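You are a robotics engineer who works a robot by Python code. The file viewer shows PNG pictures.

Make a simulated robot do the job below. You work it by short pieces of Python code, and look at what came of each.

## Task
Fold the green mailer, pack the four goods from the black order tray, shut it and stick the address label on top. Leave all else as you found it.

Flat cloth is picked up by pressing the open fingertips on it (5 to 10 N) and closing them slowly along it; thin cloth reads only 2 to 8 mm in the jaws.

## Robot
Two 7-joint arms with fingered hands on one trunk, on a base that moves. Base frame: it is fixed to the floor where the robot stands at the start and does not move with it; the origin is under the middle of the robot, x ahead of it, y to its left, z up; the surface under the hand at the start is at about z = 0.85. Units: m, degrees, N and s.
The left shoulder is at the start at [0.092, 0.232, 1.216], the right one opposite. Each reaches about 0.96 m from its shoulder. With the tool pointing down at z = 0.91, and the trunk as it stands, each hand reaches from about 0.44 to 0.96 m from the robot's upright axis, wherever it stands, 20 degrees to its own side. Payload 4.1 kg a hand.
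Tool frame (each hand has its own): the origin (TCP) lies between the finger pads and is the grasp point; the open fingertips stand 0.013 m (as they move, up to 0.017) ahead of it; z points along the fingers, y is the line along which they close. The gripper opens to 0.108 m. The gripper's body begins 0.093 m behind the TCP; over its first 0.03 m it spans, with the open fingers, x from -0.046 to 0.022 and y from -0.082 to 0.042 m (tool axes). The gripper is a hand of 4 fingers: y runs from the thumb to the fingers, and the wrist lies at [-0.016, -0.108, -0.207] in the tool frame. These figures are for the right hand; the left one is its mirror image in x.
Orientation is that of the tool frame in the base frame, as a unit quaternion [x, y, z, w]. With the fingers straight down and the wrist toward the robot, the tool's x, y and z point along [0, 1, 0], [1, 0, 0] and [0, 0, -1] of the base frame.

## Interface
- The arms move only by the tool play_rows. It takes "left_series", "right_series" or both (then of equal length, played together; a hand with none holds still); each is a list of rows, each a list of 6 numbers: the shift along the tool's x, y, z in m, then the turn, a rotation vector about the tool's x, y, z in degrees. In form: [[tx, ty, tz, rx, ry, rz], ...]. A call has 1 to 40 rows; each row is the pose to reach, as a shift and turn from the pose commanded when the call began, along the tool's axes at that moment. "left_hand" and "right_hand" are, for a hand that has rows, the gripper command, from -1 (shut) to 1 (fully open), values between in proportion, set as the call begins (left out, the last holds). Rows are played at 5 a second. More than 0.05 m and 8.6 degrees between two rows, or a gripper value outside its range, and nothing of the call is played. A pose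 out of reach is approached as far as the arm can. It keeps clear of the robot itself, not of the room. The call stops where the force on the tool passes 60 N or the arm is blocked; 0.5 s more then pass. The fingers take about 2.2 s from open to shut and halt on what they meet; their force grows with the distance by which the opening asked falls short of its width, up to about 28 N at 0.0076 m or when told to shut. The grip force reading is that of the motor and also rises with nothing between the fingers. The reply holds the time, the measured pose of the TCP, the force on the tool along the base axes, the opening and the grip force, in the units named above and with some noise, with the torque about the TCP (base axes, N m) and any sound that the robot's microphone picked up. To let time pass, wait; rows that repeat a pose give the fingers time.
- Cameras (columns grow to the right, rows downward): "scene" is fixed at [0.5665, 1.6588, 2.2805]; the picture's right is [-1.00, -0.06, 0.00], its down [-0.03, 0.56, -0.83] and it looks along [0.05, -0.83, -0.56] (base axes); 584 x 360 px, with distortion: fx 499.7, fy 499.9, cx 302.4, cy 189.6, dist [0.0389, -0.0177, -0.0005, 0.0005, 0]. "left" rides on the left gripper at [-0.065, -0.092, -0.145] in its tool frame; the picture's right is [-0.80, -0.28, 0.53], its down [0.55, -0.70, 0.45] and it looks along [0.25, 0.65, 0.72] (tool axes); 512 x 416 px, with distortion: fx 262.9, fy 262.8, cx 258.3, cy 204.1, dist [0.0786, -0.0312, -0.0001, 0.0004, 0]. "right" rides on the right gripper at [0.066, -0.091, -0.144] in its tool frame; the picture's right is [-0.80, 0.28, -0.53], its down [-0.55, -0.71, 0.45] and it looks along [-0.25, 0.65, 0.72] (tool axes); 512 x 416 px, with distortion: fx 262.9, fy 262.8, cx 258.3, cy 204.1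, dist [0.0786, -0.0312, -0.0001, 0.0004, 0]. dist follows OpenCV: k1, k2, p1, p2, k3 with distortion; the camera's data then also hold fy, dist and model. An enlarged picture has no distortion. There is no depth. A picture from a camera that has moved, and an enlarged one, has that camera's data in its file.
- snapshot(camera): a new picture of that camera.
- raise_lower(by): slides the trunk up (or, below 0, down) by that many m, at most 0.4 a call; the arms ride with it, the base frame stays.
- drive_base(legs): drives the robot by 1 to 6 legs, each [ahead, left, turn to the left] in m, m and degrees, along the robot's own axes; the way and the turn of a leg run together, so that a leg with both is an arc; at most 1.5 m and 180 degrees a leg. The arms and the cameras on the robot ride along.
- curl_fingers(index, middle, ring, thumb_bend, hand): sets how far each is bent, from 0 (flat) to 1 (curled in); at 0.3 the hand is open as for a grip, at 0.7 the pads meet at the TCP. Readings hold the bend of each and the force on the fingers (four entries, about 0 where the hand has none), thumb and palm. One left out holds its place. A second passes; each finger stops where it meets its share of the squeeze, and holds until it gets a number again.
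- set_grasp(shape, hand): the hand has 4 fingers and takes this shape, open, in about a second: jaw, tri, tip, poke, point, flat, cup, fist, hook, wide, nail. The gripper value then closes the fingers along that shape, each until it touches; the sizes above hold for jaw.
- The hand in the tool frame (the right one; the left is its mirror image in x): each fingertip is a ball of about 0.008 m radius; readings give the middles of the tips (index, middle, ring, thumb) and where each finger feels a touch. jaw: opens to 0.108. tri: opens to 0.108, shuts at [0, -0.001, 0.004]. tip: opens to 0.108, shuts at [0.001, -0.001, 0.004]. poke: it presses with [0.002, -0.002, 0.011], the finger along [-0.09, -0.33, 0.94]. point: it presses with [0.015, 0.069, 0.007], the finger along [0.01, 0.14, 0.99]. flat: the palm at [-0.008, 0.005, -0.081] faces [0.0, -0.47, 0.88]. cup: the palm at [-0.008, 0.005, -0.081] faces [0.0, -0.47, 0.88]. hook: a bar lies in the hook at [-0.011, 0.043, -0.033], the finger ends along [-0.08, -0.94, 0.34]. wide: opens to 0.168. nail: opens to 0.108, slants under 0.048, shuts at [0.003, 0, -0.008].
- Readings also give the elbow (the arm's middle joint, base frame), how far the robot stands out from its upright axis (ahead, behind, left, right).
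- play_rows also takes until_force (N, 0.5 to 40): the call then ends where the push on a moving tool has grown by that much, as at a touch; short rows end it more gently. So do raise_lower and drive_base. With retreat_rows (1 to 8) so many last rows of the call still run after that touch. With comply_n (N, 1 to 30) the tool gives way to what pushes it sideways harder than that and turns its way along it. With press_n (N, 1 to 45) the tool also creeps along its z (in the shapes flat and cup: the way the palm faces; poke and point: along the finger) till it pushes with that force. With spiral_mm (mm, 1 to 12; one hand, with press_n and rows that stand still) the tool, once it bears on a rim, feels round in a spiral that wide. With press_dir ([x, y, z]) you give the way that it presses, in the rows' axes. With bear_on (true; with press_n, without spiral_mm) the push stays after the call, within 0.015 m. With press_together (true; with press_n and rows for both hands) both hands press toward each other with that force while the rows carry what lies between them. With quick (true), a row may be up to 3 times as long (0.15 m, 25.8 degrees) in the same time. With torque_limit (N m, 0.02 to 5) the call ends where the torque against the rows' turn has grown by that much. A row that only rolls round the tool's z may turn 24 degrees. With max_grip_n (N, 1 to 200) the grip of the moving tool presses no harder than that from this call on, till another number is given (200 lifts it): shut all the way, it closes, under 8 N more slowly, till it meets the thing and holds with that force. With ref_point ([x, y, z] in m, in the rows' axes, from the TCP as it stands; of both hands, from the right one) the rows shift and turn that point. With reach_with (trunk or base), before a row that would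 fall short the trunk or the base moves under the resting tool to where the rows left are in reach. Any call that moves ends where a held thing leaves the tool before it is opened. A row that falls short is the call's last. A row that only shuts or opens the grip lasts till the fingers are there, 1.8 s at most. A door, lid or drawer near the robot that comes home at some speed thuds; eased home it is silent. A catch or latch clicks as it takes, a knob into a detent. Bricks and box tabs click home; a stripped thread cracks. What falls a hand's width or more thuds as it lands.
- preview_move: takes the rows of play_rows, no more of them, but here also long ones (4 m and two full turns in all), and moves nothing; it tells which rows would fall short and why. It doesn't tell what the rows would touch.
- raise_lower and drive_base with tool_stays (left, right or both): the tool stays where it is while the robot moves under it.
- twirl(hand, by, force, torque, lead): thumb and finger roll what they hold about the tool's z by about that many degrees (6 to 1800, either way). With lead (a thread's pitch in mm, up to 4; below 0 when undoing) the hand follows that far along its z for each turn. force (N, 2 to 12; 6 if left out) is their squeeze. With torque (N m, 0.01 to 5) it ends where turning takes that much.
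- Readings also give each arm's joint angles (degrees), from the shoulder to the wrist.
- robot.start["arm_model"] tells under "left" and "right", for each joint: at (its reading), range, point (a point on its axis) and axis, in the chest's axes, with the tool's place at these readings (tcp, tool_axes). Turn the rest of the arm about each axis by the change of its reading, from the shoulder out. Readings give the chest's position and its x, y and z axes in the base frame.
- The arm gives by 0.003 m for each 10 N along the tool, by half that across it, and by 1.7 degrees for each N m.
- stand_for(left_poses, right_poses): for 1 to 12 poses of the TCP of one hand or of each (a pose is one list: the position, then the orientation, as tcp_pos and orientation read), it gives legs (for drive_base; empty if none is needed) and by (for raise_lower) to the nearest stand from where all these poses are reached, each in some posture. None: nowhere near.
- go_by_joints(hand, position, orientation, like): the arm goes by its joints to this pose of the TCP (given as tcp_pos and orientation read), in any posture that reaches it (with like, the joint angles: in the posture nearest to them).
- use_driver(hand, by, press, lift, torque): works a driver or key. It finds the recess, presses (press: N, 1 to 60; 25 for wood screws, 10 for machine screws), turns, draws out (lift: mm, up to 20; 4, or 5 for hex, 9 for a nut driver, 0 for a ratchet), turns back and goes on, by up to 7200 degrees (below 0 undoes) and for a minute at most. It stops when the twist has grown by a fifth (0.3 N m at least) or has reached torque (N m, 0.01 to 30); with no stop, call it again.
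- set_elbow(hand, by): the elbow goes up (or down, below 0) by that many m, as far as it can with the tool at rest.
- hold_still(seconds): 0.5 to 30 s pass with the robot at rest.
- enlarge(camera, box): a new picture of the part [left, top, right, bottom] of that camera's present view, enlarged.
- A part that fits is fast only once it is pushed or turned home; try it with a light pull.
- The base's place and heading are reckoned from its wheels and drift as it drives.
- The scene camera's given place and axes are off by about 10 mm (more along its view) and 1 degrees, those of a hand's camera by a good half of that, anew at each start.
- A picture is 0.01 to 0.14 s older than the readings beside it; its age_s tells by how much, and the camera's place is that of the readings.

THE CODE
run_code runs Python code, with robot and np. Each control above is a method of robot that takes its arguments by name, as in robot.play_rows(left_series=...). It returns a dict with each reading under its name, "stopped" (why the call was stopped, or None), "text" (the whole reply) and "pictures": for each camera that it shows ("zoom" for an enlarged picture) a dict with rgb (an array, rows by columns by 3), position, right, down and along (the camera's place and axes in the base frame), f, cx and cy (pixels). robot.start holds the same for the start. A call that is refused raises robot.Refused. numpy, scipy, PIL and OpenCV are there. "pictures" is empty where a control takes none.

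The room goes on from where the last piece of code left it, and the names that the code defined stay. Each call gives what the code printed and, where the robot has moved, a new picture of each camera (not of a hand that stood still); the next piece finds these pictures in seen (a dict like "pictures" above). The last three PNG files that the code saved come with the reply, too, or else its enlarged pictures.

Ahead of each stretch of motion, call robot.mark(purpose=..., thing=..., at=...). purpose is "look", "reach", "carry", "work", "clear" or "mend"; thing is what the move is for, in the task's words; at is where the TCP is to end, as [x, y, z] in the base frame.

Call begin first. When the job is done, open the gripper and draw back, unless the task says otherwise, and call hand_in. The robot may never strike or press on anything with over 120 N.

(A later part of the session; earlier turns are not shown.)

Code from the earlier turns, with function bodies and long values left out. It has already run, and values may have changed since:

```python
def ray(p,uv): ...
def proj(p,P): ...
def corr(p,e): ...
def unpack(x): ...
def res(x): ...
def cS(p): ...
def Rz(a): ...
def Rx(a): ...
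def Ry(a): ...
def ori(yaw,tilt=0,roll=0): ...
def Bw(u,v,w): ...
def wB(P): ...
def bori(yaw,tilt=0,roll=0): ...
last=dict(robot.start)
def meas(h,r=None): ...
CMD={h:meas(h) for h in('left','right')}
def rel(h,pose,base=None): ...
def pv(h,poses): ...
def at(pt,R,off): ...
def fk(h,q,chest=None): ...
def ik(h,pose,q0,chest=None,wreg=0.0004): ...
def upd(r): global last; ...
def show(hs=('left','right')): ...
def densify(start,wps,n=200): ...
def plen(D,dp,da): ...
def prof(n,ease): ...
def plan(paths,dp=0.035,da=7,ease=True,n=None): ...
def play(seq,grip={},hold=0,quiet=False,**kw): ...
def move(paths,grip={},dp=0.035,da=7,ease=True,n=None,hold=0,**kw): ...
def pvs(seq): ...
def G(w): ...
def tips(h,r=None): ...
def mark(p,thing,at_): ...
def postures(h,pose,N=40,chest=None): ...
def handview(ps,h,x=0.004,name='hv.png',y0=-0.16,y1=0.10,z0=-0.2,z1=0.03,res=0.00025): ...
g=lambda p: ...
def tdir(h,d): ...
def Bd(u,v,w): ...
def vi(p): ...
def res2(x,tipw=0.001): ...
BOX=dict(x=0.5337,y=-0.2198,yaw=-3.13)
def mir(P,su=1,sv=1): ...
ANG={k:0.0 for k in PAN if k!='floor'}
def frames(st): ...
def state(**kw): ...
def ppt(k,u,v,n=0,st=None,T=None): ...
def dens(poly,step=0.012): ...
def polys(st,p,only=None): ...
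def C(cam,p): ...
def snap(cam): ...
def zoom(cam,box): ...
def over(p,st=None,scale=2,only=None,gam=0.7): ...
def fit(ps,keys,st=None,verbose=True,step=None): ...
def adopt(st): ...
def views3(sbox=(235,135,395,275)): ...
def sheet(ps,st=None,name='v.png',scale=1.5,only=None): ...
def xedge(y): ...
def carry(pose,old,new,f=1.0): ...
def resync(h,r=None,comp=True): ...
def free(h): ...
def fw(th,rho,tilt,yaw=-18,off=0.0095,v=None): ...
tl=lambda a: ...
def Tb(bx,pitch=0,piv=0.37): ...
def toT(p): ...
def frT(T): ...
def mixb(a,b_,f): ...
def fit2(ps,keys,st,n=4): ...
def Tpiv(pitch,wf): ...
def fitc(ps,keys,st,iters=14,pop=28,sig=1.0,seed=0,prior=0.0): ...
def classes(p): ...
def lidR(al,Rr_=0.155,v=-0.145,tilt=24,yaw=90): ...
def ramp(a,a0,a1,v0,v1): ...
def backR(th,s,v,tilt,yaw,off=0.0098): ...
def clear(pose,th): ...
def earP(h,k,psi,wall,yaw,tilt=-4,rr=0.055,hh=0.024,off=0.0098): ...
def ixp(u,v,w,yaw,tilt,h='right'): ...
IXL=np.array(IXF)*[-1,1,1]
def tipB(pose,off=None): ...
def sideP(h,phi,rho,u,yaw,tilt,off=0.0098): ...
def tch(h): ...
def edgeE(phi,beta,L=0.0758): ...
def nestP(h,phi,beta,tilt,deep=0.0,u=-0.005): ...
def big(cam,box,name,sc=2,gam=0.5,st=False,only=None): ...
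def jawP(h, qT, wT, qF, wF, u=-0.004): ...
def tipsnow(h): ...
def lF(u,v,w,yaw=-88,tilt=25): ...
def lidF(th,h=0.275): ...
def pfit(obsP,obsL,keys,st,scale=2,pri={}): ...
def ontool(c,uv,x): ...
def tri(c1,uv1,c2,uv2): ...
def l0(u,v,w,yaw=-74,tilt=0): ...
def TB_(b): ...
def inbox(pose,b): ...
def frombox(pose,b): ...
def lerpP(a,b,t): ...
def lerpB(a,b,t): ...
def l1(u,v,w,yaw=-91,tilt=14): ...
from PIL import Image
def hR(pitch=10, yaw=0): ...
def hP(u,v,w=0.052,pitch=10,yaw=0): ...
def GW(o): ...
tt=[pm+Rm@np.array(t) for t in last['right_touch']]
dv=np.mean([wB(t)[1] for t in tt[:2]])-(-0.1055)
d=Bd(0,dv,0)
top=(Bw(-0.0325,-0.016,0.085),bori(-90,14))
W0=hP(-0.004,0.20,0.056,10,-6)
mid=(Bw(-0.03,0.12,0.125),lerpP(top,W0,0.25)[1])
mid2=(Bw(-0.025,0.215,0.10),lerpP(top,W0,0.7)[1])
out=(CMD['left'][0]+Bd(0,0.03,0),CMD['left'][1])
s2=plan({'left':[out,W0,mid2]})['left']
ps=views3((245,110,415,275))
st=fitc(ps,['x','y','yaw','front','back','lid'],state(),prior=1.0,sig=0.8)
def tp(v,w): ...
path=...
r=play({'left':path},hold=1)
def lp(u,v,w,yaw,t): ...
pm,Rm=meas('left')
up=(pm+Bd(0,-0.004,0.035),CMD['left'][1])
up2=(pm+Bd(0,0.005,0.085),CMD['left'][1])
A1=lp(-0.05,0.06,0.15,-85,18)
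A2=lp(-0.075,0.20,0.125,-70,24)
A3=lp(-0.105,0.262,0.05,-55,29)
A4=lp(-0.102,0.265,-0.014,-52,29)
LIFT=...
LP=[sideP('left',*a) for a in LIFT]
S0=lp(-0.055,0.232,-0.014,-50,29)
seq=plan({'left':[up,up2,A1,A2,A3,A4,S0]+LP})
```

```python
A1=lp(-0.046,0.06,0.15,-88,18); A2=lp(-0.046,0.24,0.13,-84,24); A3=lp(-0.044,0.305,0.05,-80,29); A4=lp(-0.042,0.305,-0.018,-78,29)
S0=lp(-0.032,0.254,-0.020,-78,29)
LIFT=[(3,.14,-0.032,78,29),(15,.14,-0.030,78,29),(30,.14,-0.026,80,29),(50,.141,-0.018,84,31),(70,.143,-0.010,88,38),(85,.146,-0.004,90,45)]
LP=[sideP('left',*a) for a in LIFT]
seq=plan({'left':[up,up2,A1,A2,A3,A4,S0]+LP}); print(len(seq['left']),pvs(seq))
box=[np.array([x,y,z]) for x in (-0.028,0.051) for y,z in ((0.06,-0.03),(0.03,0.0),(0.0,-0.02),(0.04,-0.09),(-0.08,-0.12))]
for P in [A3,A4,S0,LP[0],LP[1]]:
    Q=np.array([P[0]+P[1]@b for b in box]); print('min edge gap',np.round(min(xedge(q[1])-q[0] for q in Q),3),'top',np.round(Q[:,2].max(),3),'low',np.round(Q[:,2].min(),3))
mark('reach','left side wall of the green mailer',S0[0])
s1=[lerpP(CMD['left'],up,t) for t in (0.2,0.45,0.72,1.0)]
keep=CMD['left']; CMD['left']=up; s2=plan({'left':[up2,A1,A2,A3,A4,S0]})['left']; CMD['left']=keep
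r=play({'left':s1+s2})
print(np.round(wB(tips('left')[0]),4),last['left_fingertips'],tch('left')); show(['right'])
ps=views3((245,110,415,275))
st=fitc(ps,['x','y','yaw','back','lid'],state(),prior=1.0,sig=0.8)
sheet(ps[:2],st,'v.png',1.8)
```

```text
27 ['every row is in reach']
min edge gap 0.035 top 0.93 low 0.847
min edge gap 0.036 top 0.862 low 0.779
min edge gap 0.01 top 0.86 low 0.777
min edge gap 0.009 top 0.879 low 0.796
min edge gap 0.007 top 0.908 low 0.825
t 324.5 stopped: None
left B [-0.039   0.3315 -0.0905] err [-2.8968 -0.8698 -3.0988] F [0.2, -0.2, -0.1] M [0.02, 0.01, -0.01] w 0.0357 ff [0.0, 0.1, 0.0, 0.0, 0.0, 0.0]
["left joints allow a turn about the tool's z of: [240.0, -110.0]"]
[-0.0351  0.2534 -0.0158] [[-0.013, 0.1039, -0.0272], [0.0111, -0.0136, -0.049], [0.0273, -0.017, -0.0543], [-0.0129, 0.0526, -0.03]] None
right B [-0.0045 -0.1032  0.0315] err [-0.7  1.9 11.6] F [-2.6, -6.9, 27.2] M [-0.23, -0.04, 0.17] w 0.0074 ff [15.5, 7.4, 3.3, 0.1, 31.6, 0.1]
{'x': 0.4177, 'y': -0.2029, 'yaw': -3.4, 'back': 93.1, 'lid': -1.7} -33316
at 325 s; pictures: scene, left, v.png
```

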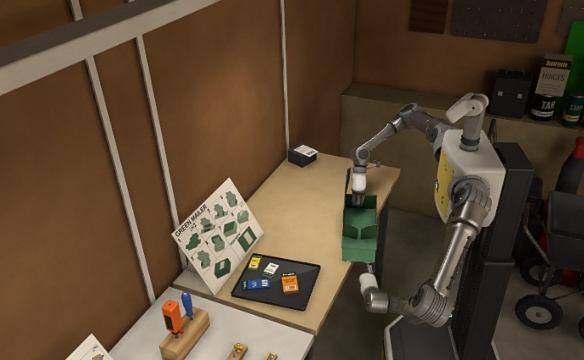

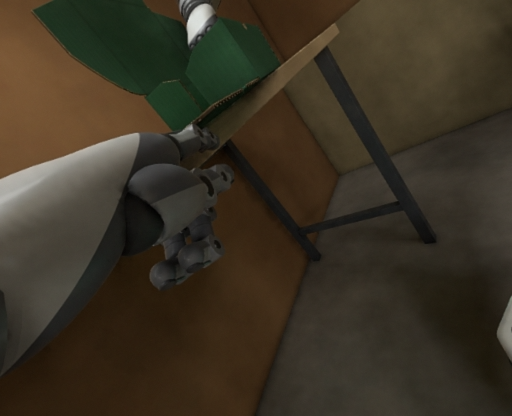

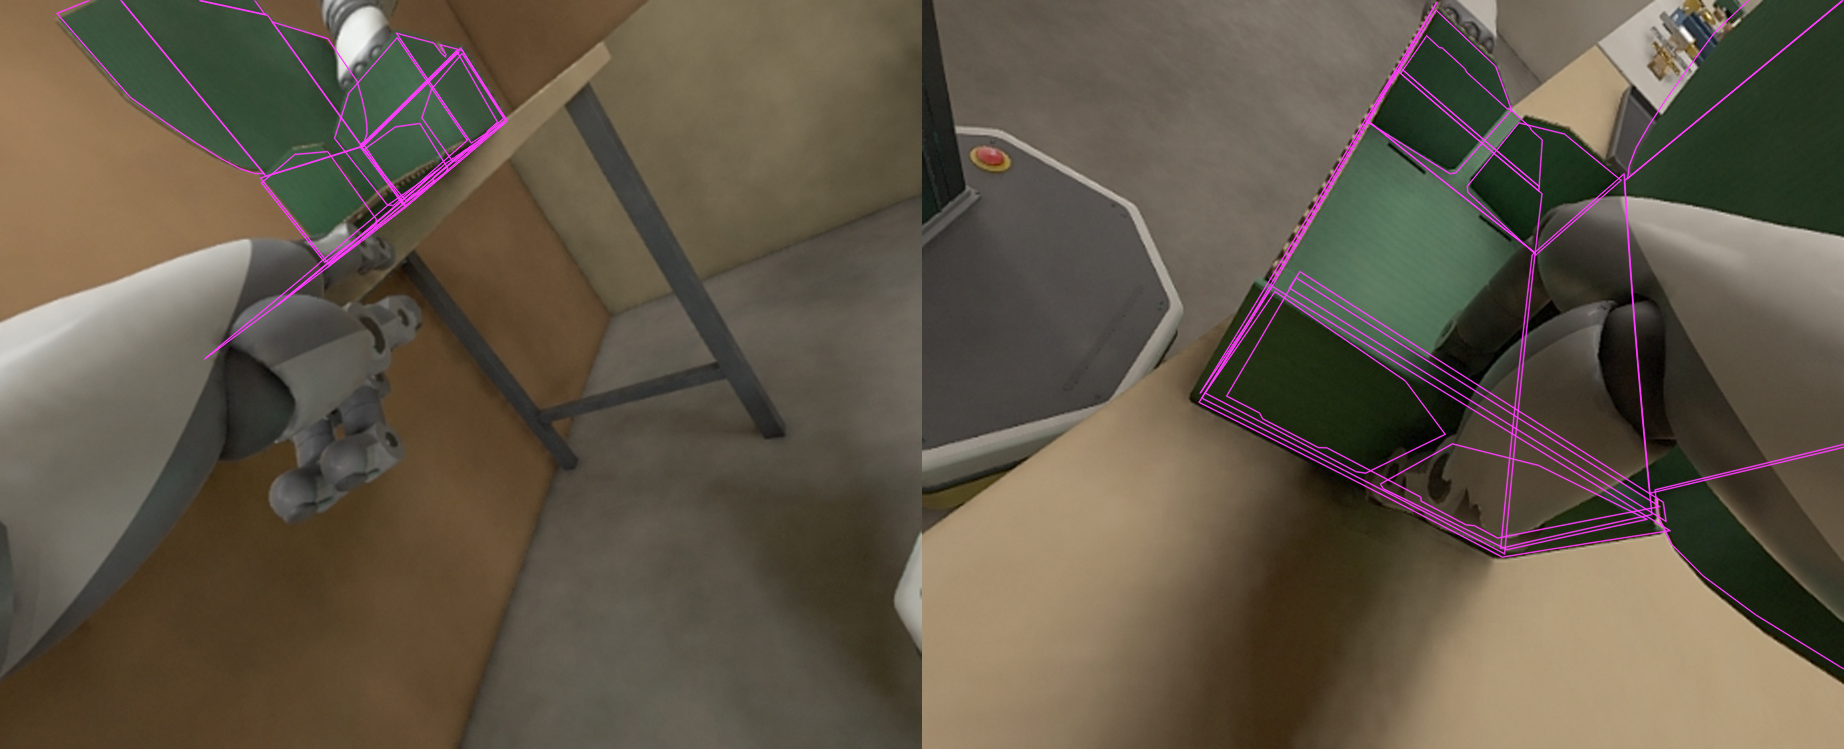

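```python
resync('right'); pm,Rm=meas('right')
Rr=bori(90,0)
Q1=(pm+np.array([0,0,0.004]),CMD['right'][1]); Q2=(Bw(-0.008,-0.104,0.075),Rr); Q3=(Bw(-0.010,-0.098,0.108),Rr); Q4=(Bw(-0.010,-0.048,0.108),Rr); Q5=(Bw(-0.010,-0.040,0.07),Rr); Q6=(Bw(-0.010,-0.040,0.020),Rr)
mark('reach','floor of the green mailer',Q6[0])
s1=[lerpP(CMD['right'],Q1,t) for t in (0.35,0.7,1.0)]
keep=CMD['right']; CMD['right']=Q1; s2=plan({'right':[Q2,Q3,Q4,Q5,Q6]},dp=0.026)['right']; CMD['right']=keep
r=play({'right':s1+s2},grip={'right':G(0.062)})
print([np.round(wB(t),4) for t in tips('right')],tch('right')); show(['left'])
ps=views3((245,110,415,275))
st=fitc(ps,['x','y','yaw','back','front','lid'],state(),prior=1.0,sig=0.8)
sheet(ps[:2],st,'v.png',1.8)
```

```text
t 328.4 stopped: None
right B [-0.0101 -0.0408  0.0244] err [-0.125  -0.7636  4.4   ] F [-0.9, 0.3, -0.3] M [0.04, 0.04, -0.01] w 0.0618 ff [0.0, 0.0, 0.0, 0.0, 0.0, 0.0]
["right joints allow a turn about the tool's z of: [30.0, -360.0]", 'the right wrist leant on something, up to 29 N']
[array([-0.0187, -0.0018,  0.0208]), array([ 0.0003, -0.0025,  0.0202]), array([ 0.018 , -0.002 ,  0.0243]), array([-0.0061, -0.0799,  0.0209])] None
left B [-0.0385  0.3301 -0.0908] err [-2.4968 -2.2698 -3.3988] F [0.1, -0.3, 0.2] M [0.01, 0.0, 0.05] w 0.0356 ff [0.1, 0.1, 0.1, 0.0, 0.0, 0.0]
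{'x': 0.4195, 'y': -0.2102, 'yaw': -0.7, 'back': 91.6, 'front': 86.0, 'lid': -4.6} -41060
at 328 s; pictures: scene, right, v.png
```

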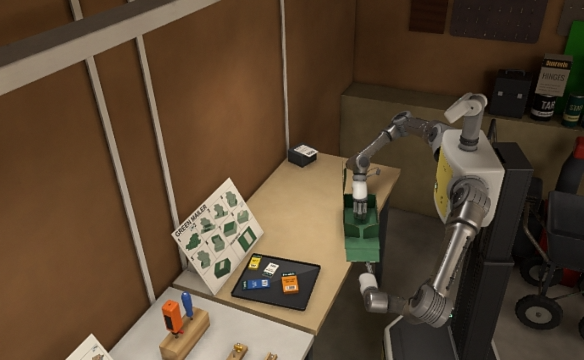

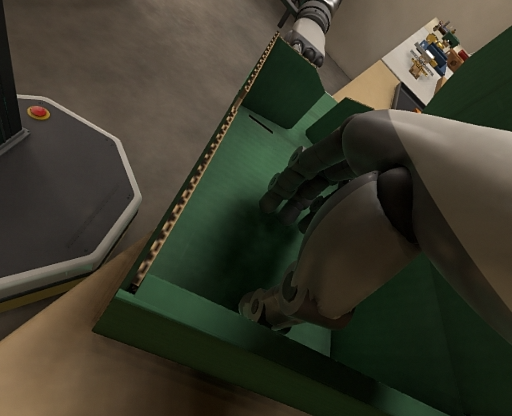

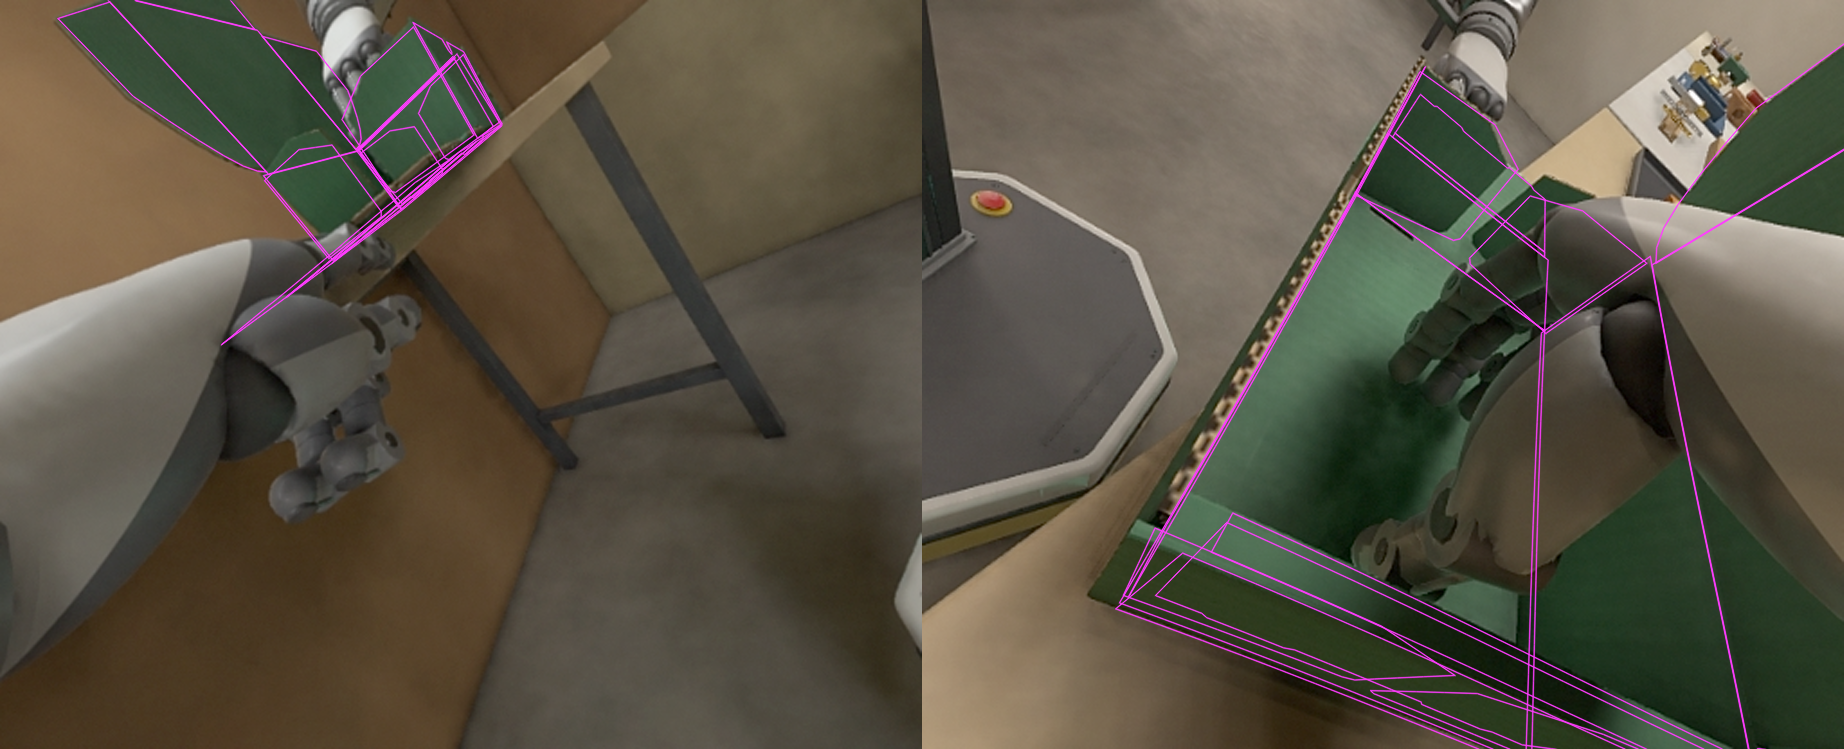

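```python
st=fitc(ps,['x','y','yaw','back','front','lid','pitch','roll','dz','outL'],state(front=92,back=90,x=0.418,y=-0.205,yaw=-2.5),prior=1.0,sig=0.8,iters=20)
sheet(ps,st,'v.png',1.5)
z=big('left',[120,20,300,165],'a.png',2,0.5)
z=big('right',[215,20,385,160],'b.png',2,0.5)
print(last['right_joint angles'],last['right_elbow'],last['chest position'])
```

```text
{'x': 0.4193, 'y': -0.2055, 'yaw': -0.5, 'back': 90.1, 'front': 86.5, 'lid': -2.8, 'pitch': -0.2, 'roll': 1.4, 'dz': 0.0027, 'outL': -1.1} -41129
[22.9, 73.2, -49.7, 111.0, -79.3, 48.6, 117.0] [0.1881, -0.5906, 1.1666] [0.0043, -0.0007, 1.2715]
at 328 s; pictures: v.png, a.png, b.png
```

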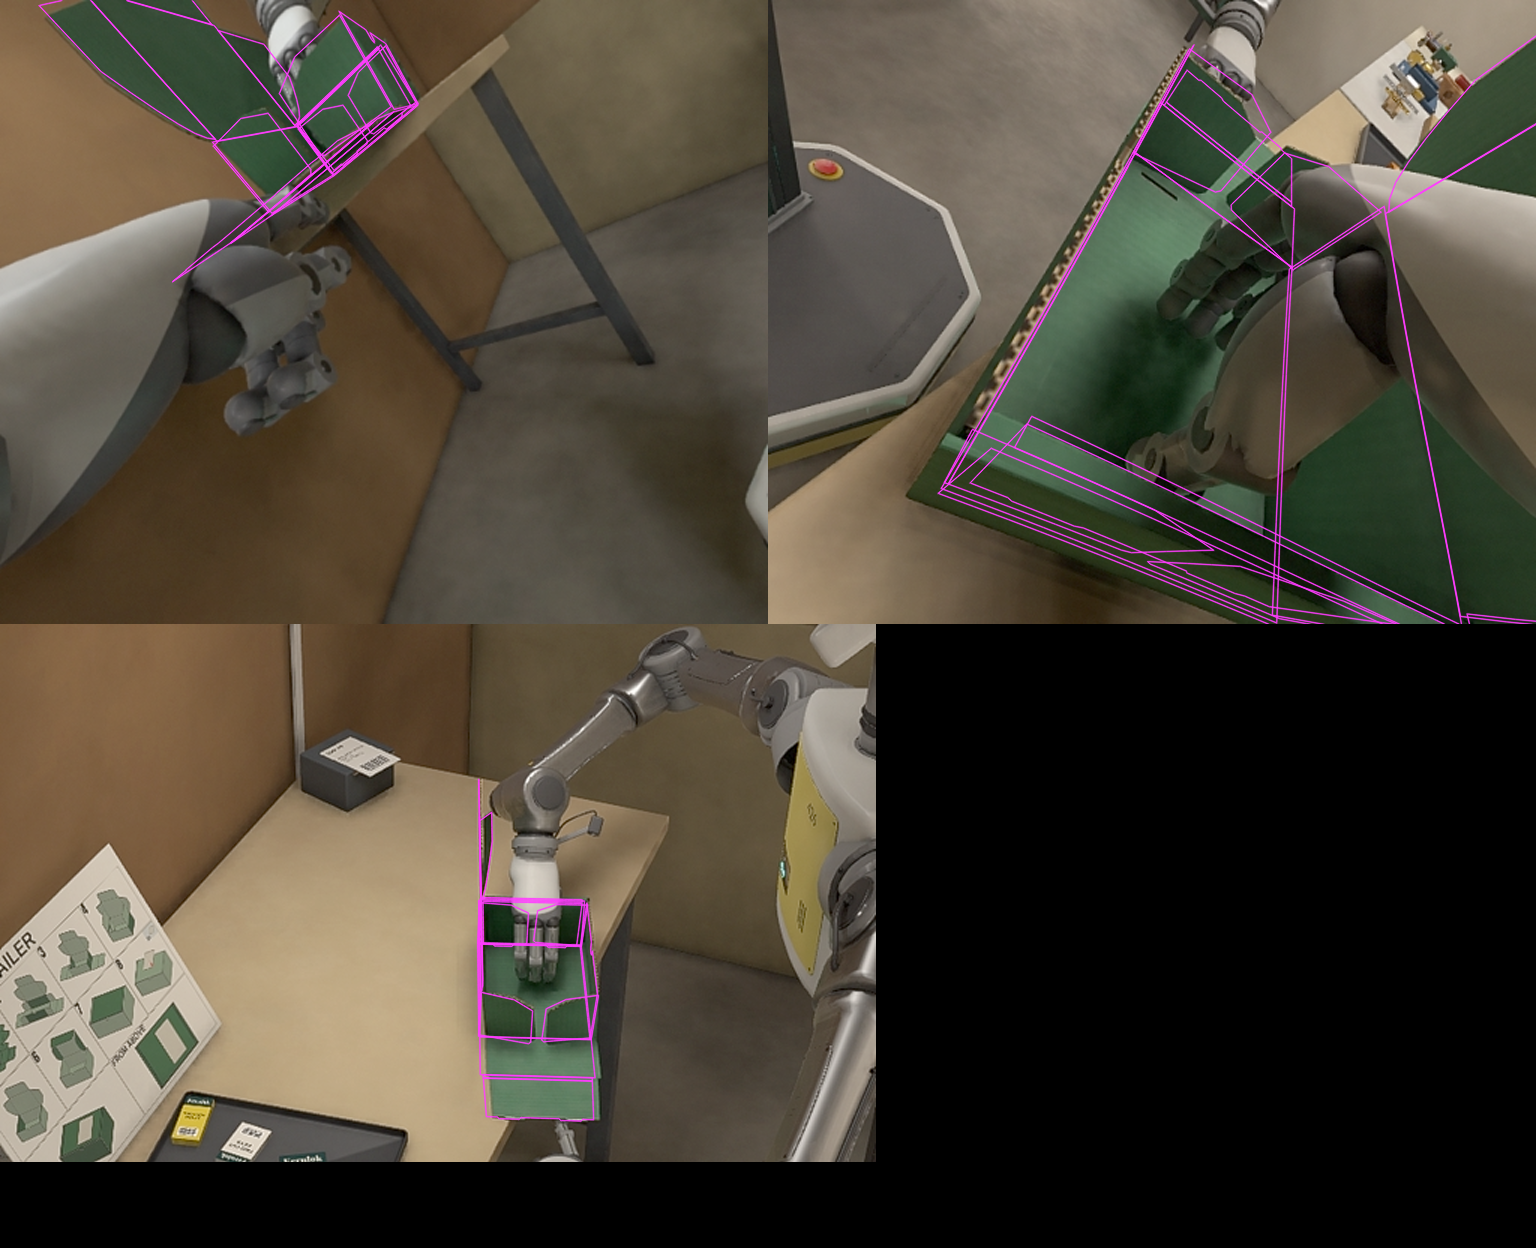

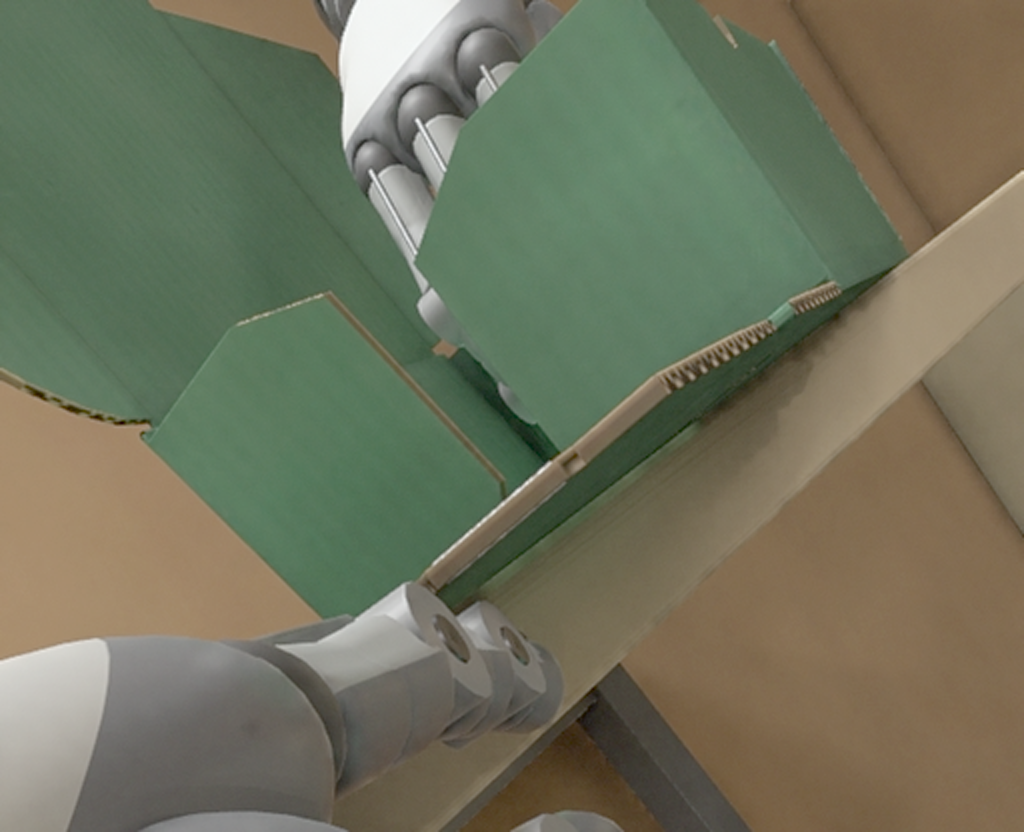

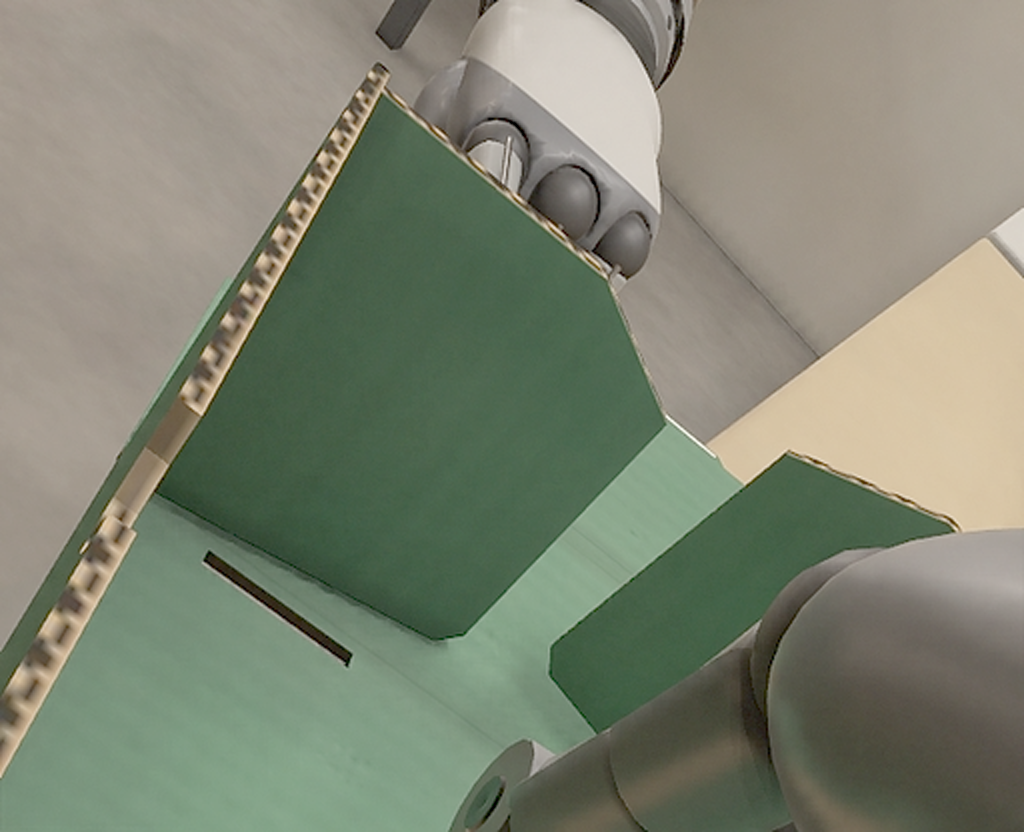

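```python
pr=ps[1]; zb=z
obs=[(pr,np.array([139,495.]),'outR',(-0.0755,-0.113,-0.00135)),(pr,np.array([174,437.]),'outR',(-0.0755,-0.1928,-0.00135))]
s15=1.5
# points from the enlarged right picture, converted to the 1.5 scale
def z2f(zc,uv,c,sc=2,s=1.5):
    d=ray(zc,(np.array([uv],float)+0.5)/sc-0.5)[0]; return (proj(c,c['position']+d)[0]+0.5)*s-0.5
obs+=[(pr,z2f(zb,(207,556),pr),'floor',(-0.0560,0.1073,0.00135)),(pr,z2f(zb,(350,660),pr),'floor',(-0.0226,0.1073,0.00135)),(pr,z2f(zb,(383,70),pr),'front',(-0.1526,0.1108,0))]
st2=pfit(obs,[],['x','y','yaw','front'],state(front=91),scale=1.5)
st2['back']=86.5; st2['lid']=1
sheet(ps,st2,'v.png',1.5)
```

```text
{'x': 0.4108, 'y': -0.2089, 'yaw': -0.5703, 'front': 91.5389} [-2. -1.  2. -0. -2. -0.  1.  2. -2.  3.]
at 328 s; pictures: v.png
```

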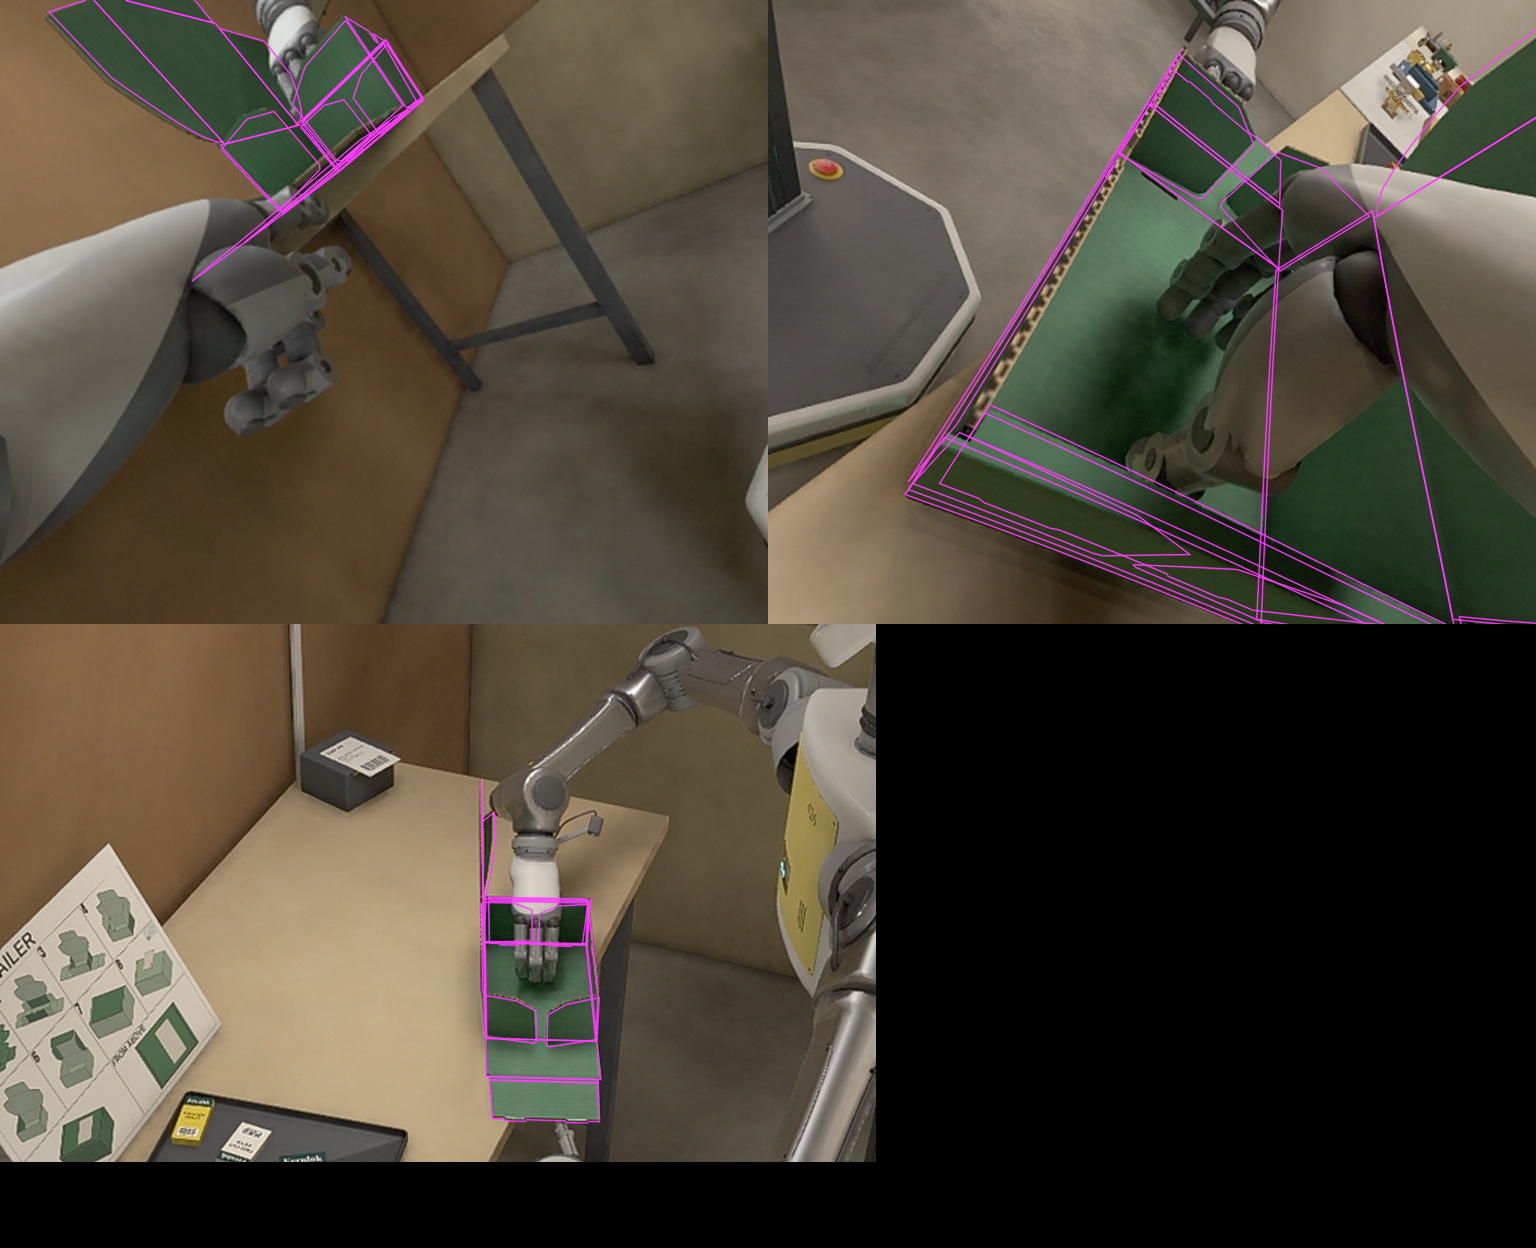

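```python
BOX.update(x=0.414,y=-0.2085,yaw=-0.6); ANG.update(front=91,back=86.5,lid=1)
free('right'); free('left')
Q7=(Bw(-0.005,-0.040,0.0145),bori(90,0))
mark('work','floor of the green mailer',Q7[0])
r=move({'right':[Q7]},n=2,hold=3,press_n=22,bear_on=True)
print([np.round(wB(t),4) for t in tips('right')], np.round(wB(tips('left')[0]),4))
IXL0=IXL.copy()
LIFT=[(8,.138,-0.022,80,29),(18,.138,-0.021,80,29),(30,.138,-0.018,81,29),(42,.138,-0.014,83,30)]
LP=[sideP('left',*a) for a in LIFT]
mark('work','left side wall of the green mailer',LP[-1][0])
if not r['stopped']:
    r=move({'left':LP},dp=0.012)
    print(np.round(wB(tips('left')[0]),4),last['left_fingertips'][0],tch('left')); show(['right'])
ps=views3((245,110,415,275))
sheet(ps[:2],state(outL=40),'v.png',1.8)
Image.fromarray(ps[2]['rgb']).resize((1168,720),Image.LANCZOS).save('a.png')
```

```text
right book reset
left book reset
t 329.9 stopped: None
right B [-0.0064 -0.0392  0.0166] err [-1.825 -0.5   11.75 ] F [-7.3, -2.0, 23.5] M [-0.17, 0.08, -0.06] w 0.0629 ff [4.6, 5.8, 0.0, 0.0, 12.8, 0.0]
["right joints allow a turn about the tool's z of: [40.0, -360.0]"]
[array([-0.015 , -0.0003,  0.0123]), array([ 0.0039, -0.0009,  0.0125]), array([ 0.0216, -0.0003,  0.0167]), array([-0.0028, -0.0796,  0.0133])] [-0.0224  0.2553 -0.0151]
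t 332.7 stopped: None
left B [-0.0105  0.3024  0.0175] err [ 0.6743  2.8875 -0.1609] F [-0.4, 1.1, -0.7] M [0.05, 0.01, 0.02] w 0.0332 ff [1.8, 0.1, 0.0, 0.1, 0.1, 0.0]
["left joints allow a turn about the tool's z of: [240.0, -150.0]"]
[-0.0138  0.2261  0.0893] [-0.0133, 0.1011, -0.0242] [[-0.018, 0.1101, -0.0216], None, None, None]
right B [-0.006  -0.0408  0.0163] err [-1.425 -2.1   11.45 ] F [-4.4, -3.7, 22.2] M [-0.05, -0.04, -0.02] w 0.0619 ff [1.9, 10.1, 0.0, 0.0, 10.2, 0.0]
at 333 s; pictures: scene, right, left, v.png, a.png
```

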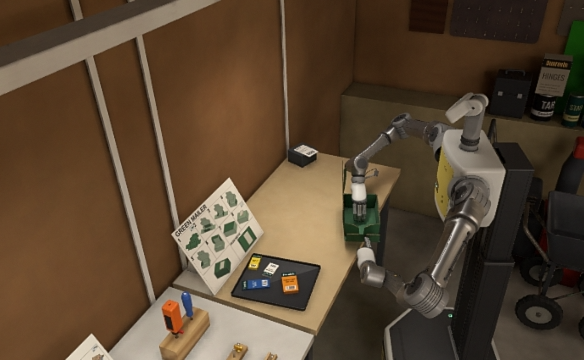

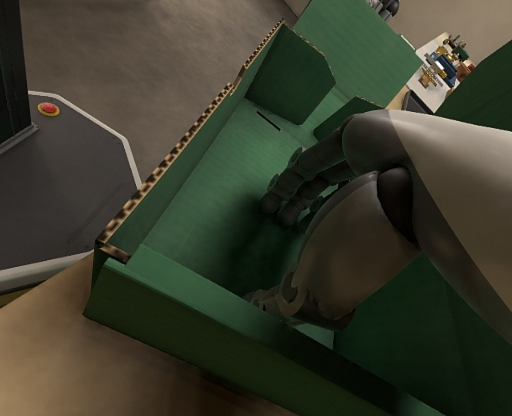

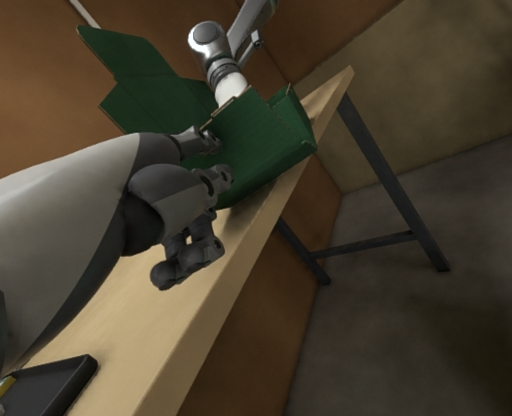

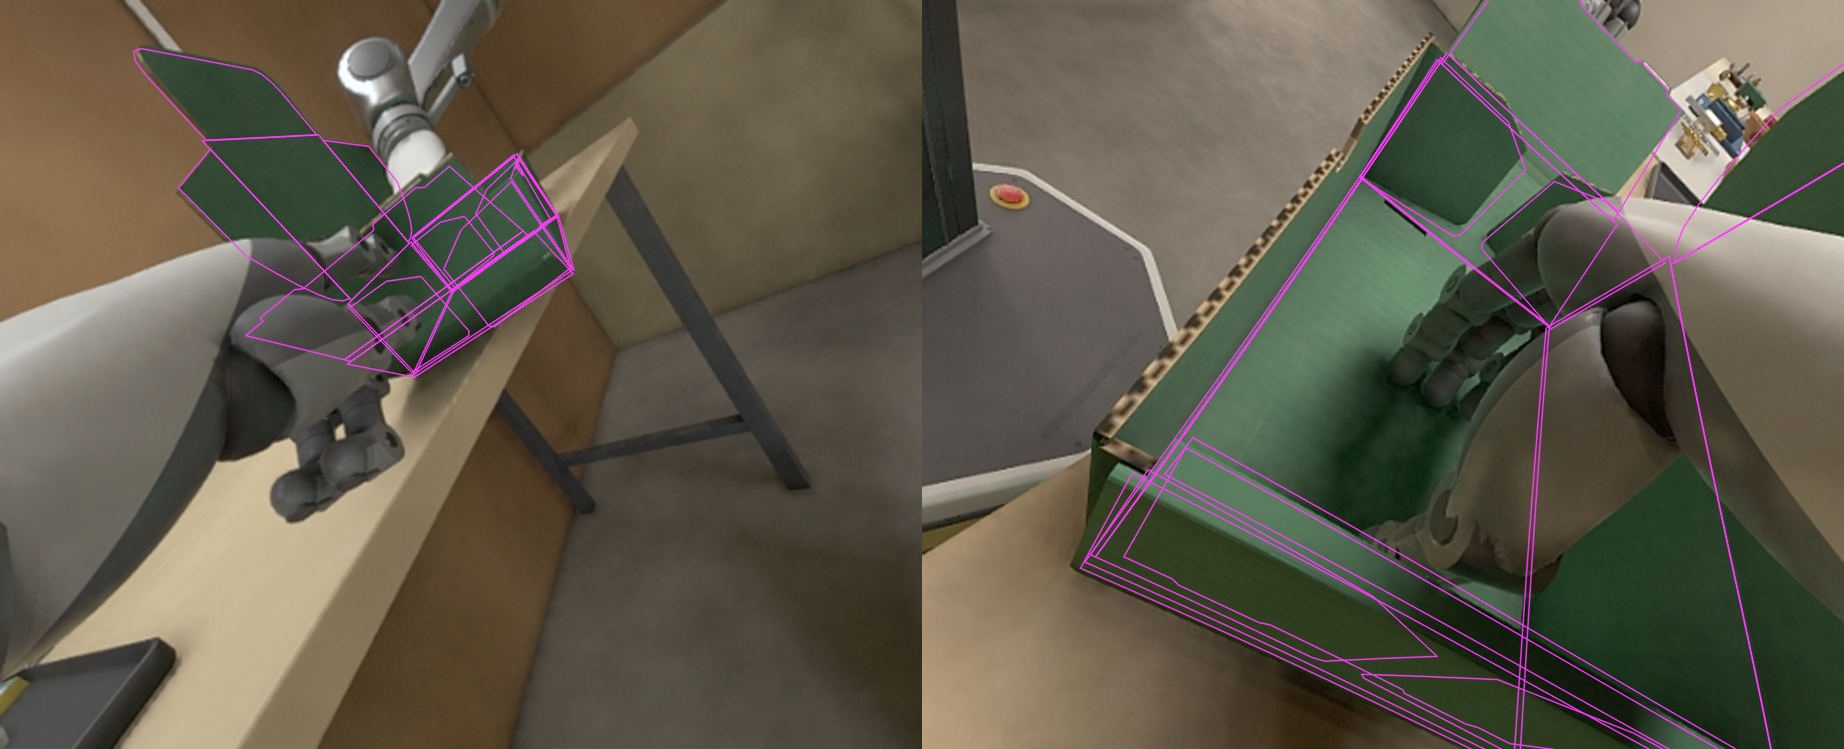

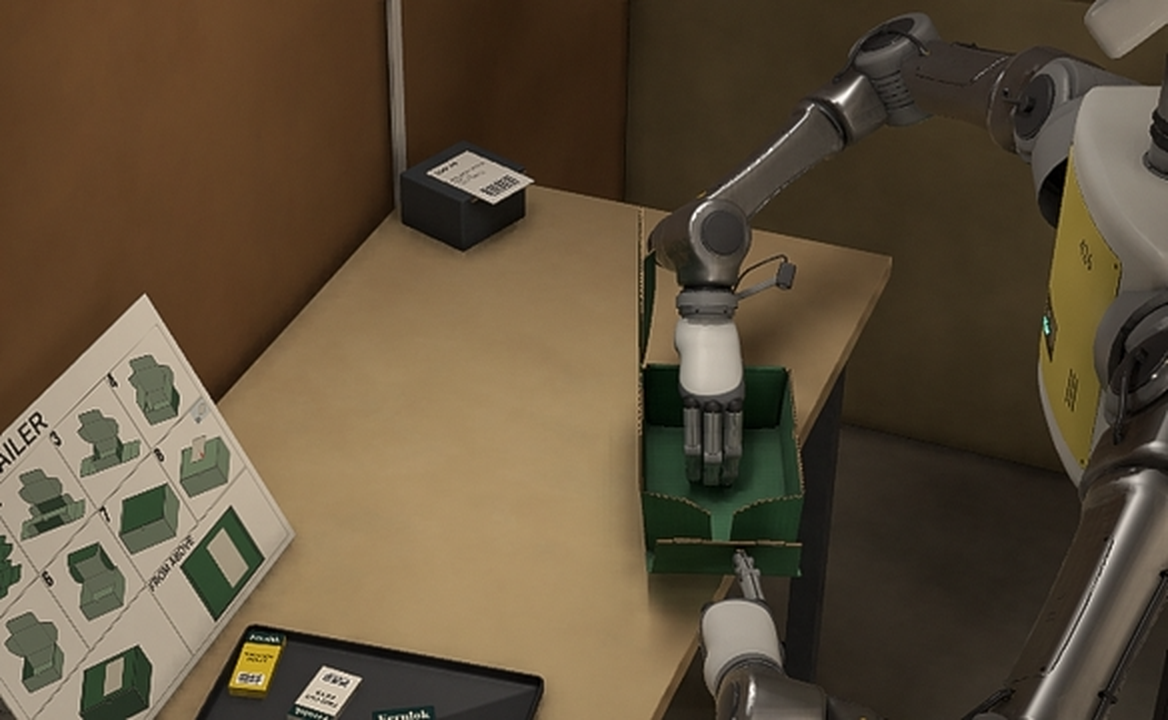

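```python
LIFT=[(55,.140,-0.011,85,33),(70,.143,-0.007,88,38),(86,.146,-0.004,90,45)]
LP=[sideP('left',*a) for a in LIFT]
mark('work','left side wall of the green mailer',LP[-1][0])
r=move({'left':LP},dp=0.014)
print(np.round(wB(tips('left')[0]),4),last['left_fingertips'][0],tch('left')); show(['right'])
ps=views3((245,110,415,275))
st=fitc(ps,['outL','spL','inL','front','back','lid'],state(outL=80,spL=6,inL=6,feL=88,beL=88,front=86,back=86),prior=1.0,sig=0.8)
sheet(ps[:2],st,'v.png',1.8)
Image.fromarray(ps[2]['rgb']).resize((1168,720),Image.LANCZOS).save('a.png')
```

```text
t 335.3 stopped: None
left B [0.0084 0.191  0.0599] err [ 0.1209  1.9631 -0.2144] F [0.1, 0.7, 0.2] M [-0.09, -0.01, -0.04] w 0.0358 ff [0.0, 0.0, 0.0, 0.0, 1.4, 0.1]
["left joints allow a turn about the tool's z of: [180.0, -130.0]"]
[-0.0045  0.1366  0.152 ] [-0.013, 0.1038, -0.0257] [None, None, None, [-0.0165, 0.0551, -0.0195]]
right B [-0.0056 -0.041   0.016 ] err [-1.025 -2.3   11.15 ] F [-2.5, -3.9, 21.3] M [0.0, -0.01, -0.05] w 0.0612 ff [2.1, 9.4, 0.0, 0.1, 10.2, 0.0]
{'outL': 41.0, 'spL': 16.2, 'inL': 4.2, 'front': 85.1, 'back': 86.9, 'lid': 1.3} -47352
at 335 s; pictures: scene, left, v.png, a.png
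```

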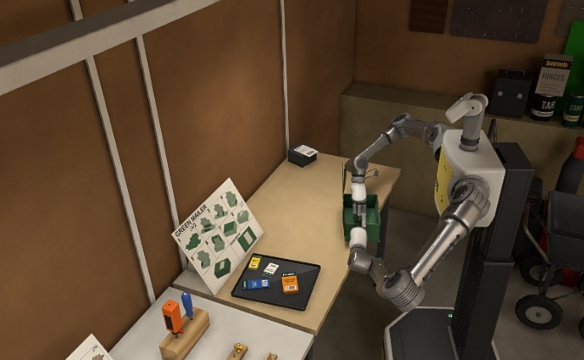

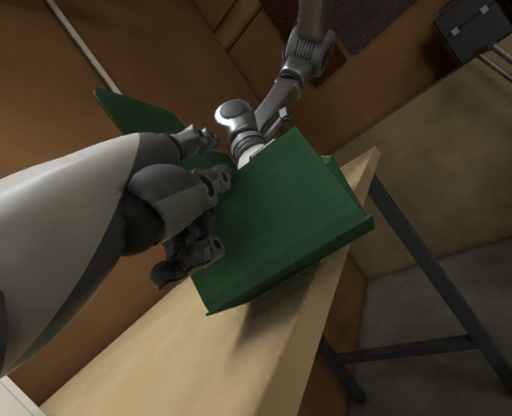

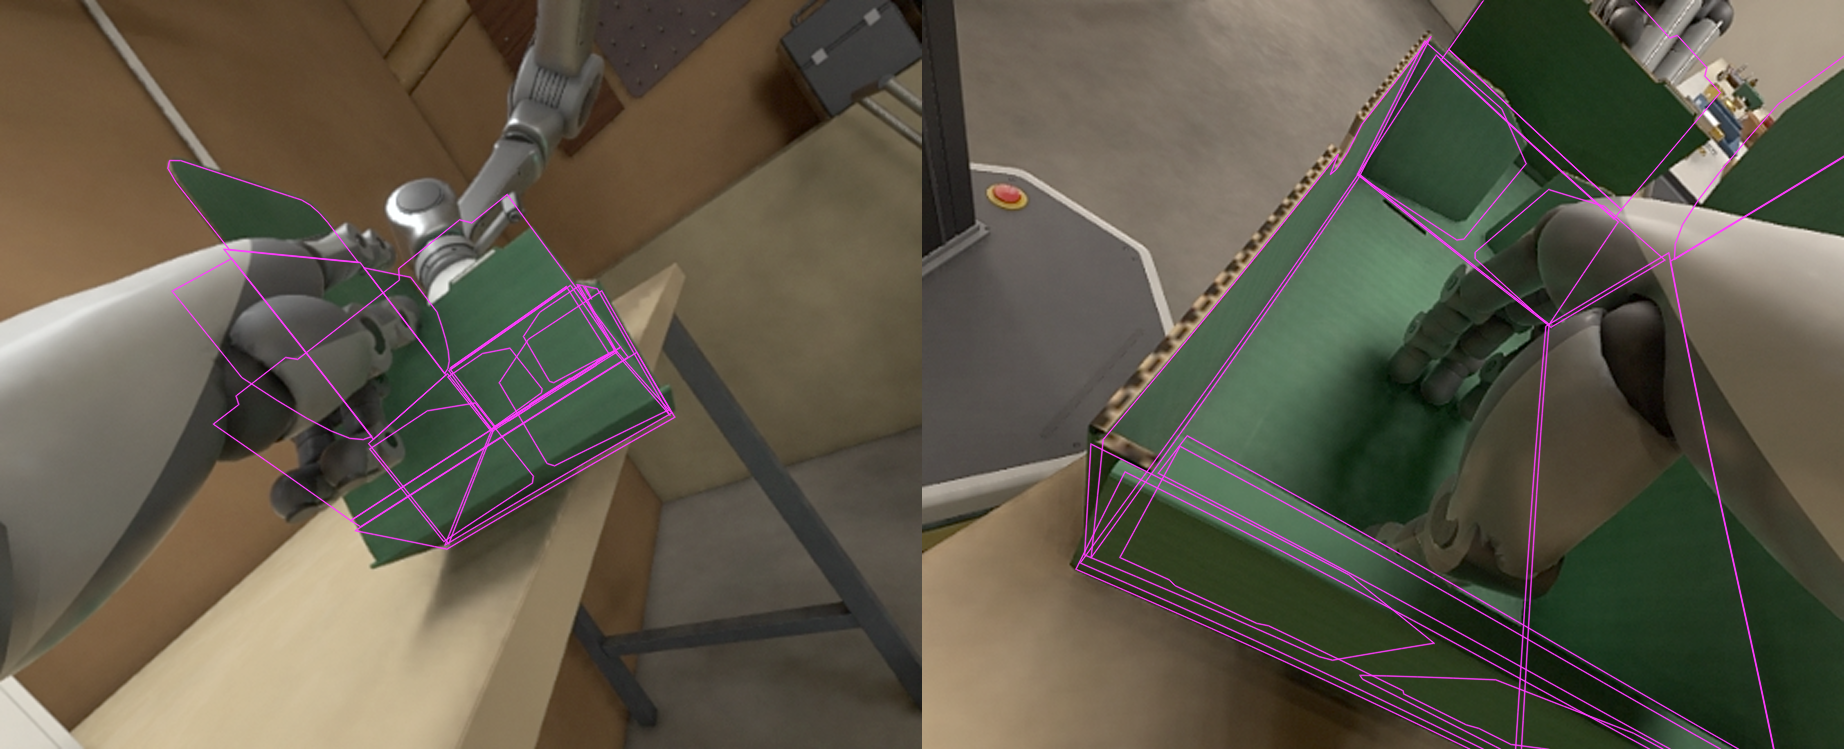

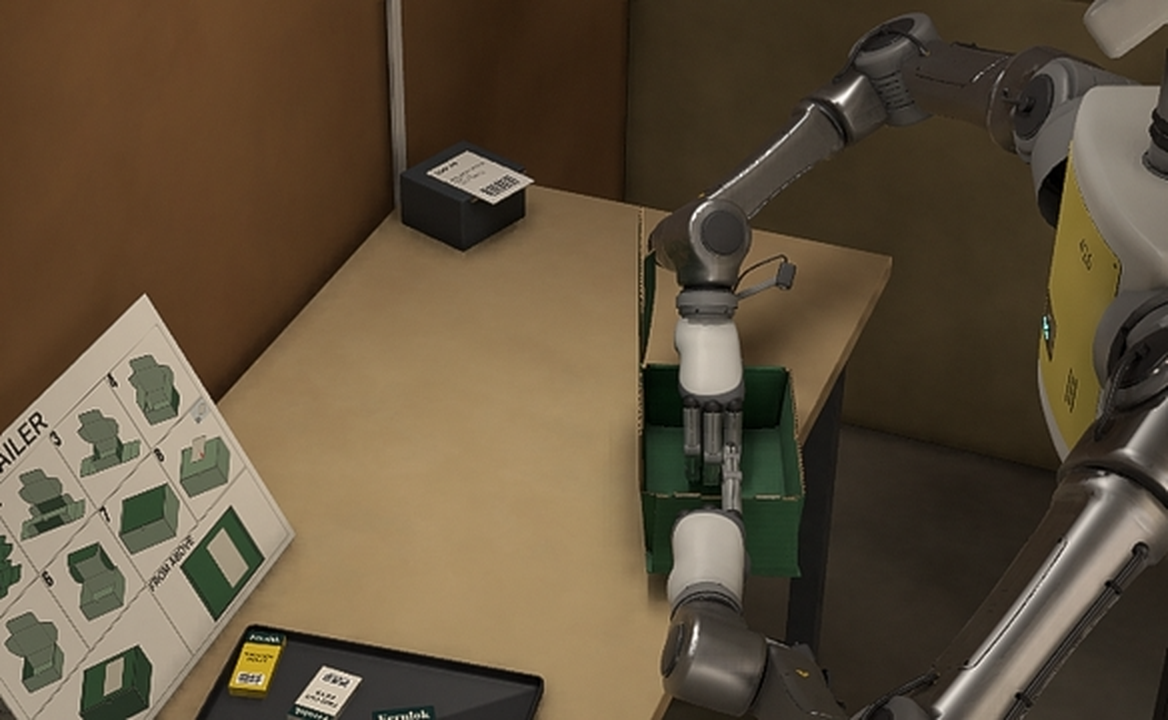

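```python
st=fitc(ps,['outL','spL','inL','feL','beL'],state(outL=33,spL=38,inL=38,feL=76,beL=76,front=85,back=86.5),prior=0.5,sig=1.0)
sheet(ps[:2],st,'v.png',1.8,only=['outL','spL','inL','feL','beL','front'])
z=big('right',[235,10,385,135],'a.png',2,0.42)
z=big('left',[300,130,390,250],'b.png',2,0.5)
print([np.round(wB(t),4) for t in tips('left')])
for k,vv in (('outL',0.1928),('spL',0.1995),('inL',0.2753)): print(k,np.round(wB(ppt(k,0,vv,0,st)),4))
```

```text
{'outL': 29.3, 'spL': 48.6, 'inL': 33.6, 'feL': 67.6, 'beL': 76.3} -48047
[array([-0.0045,  0.1366,  0.152 ]), array([0.0192, 0.2356, 0.0845]), array([0.0354, 0.2418, 0.0859]), array([-0.0051,  0.1745,  0.1179])]
outL [0.     0.1826 0.0404]
spL [0.    0.184 0.047]
inL [0.     0.1562 0.1175]
at 335 s; pictures: v.png, a.png, b.png
```

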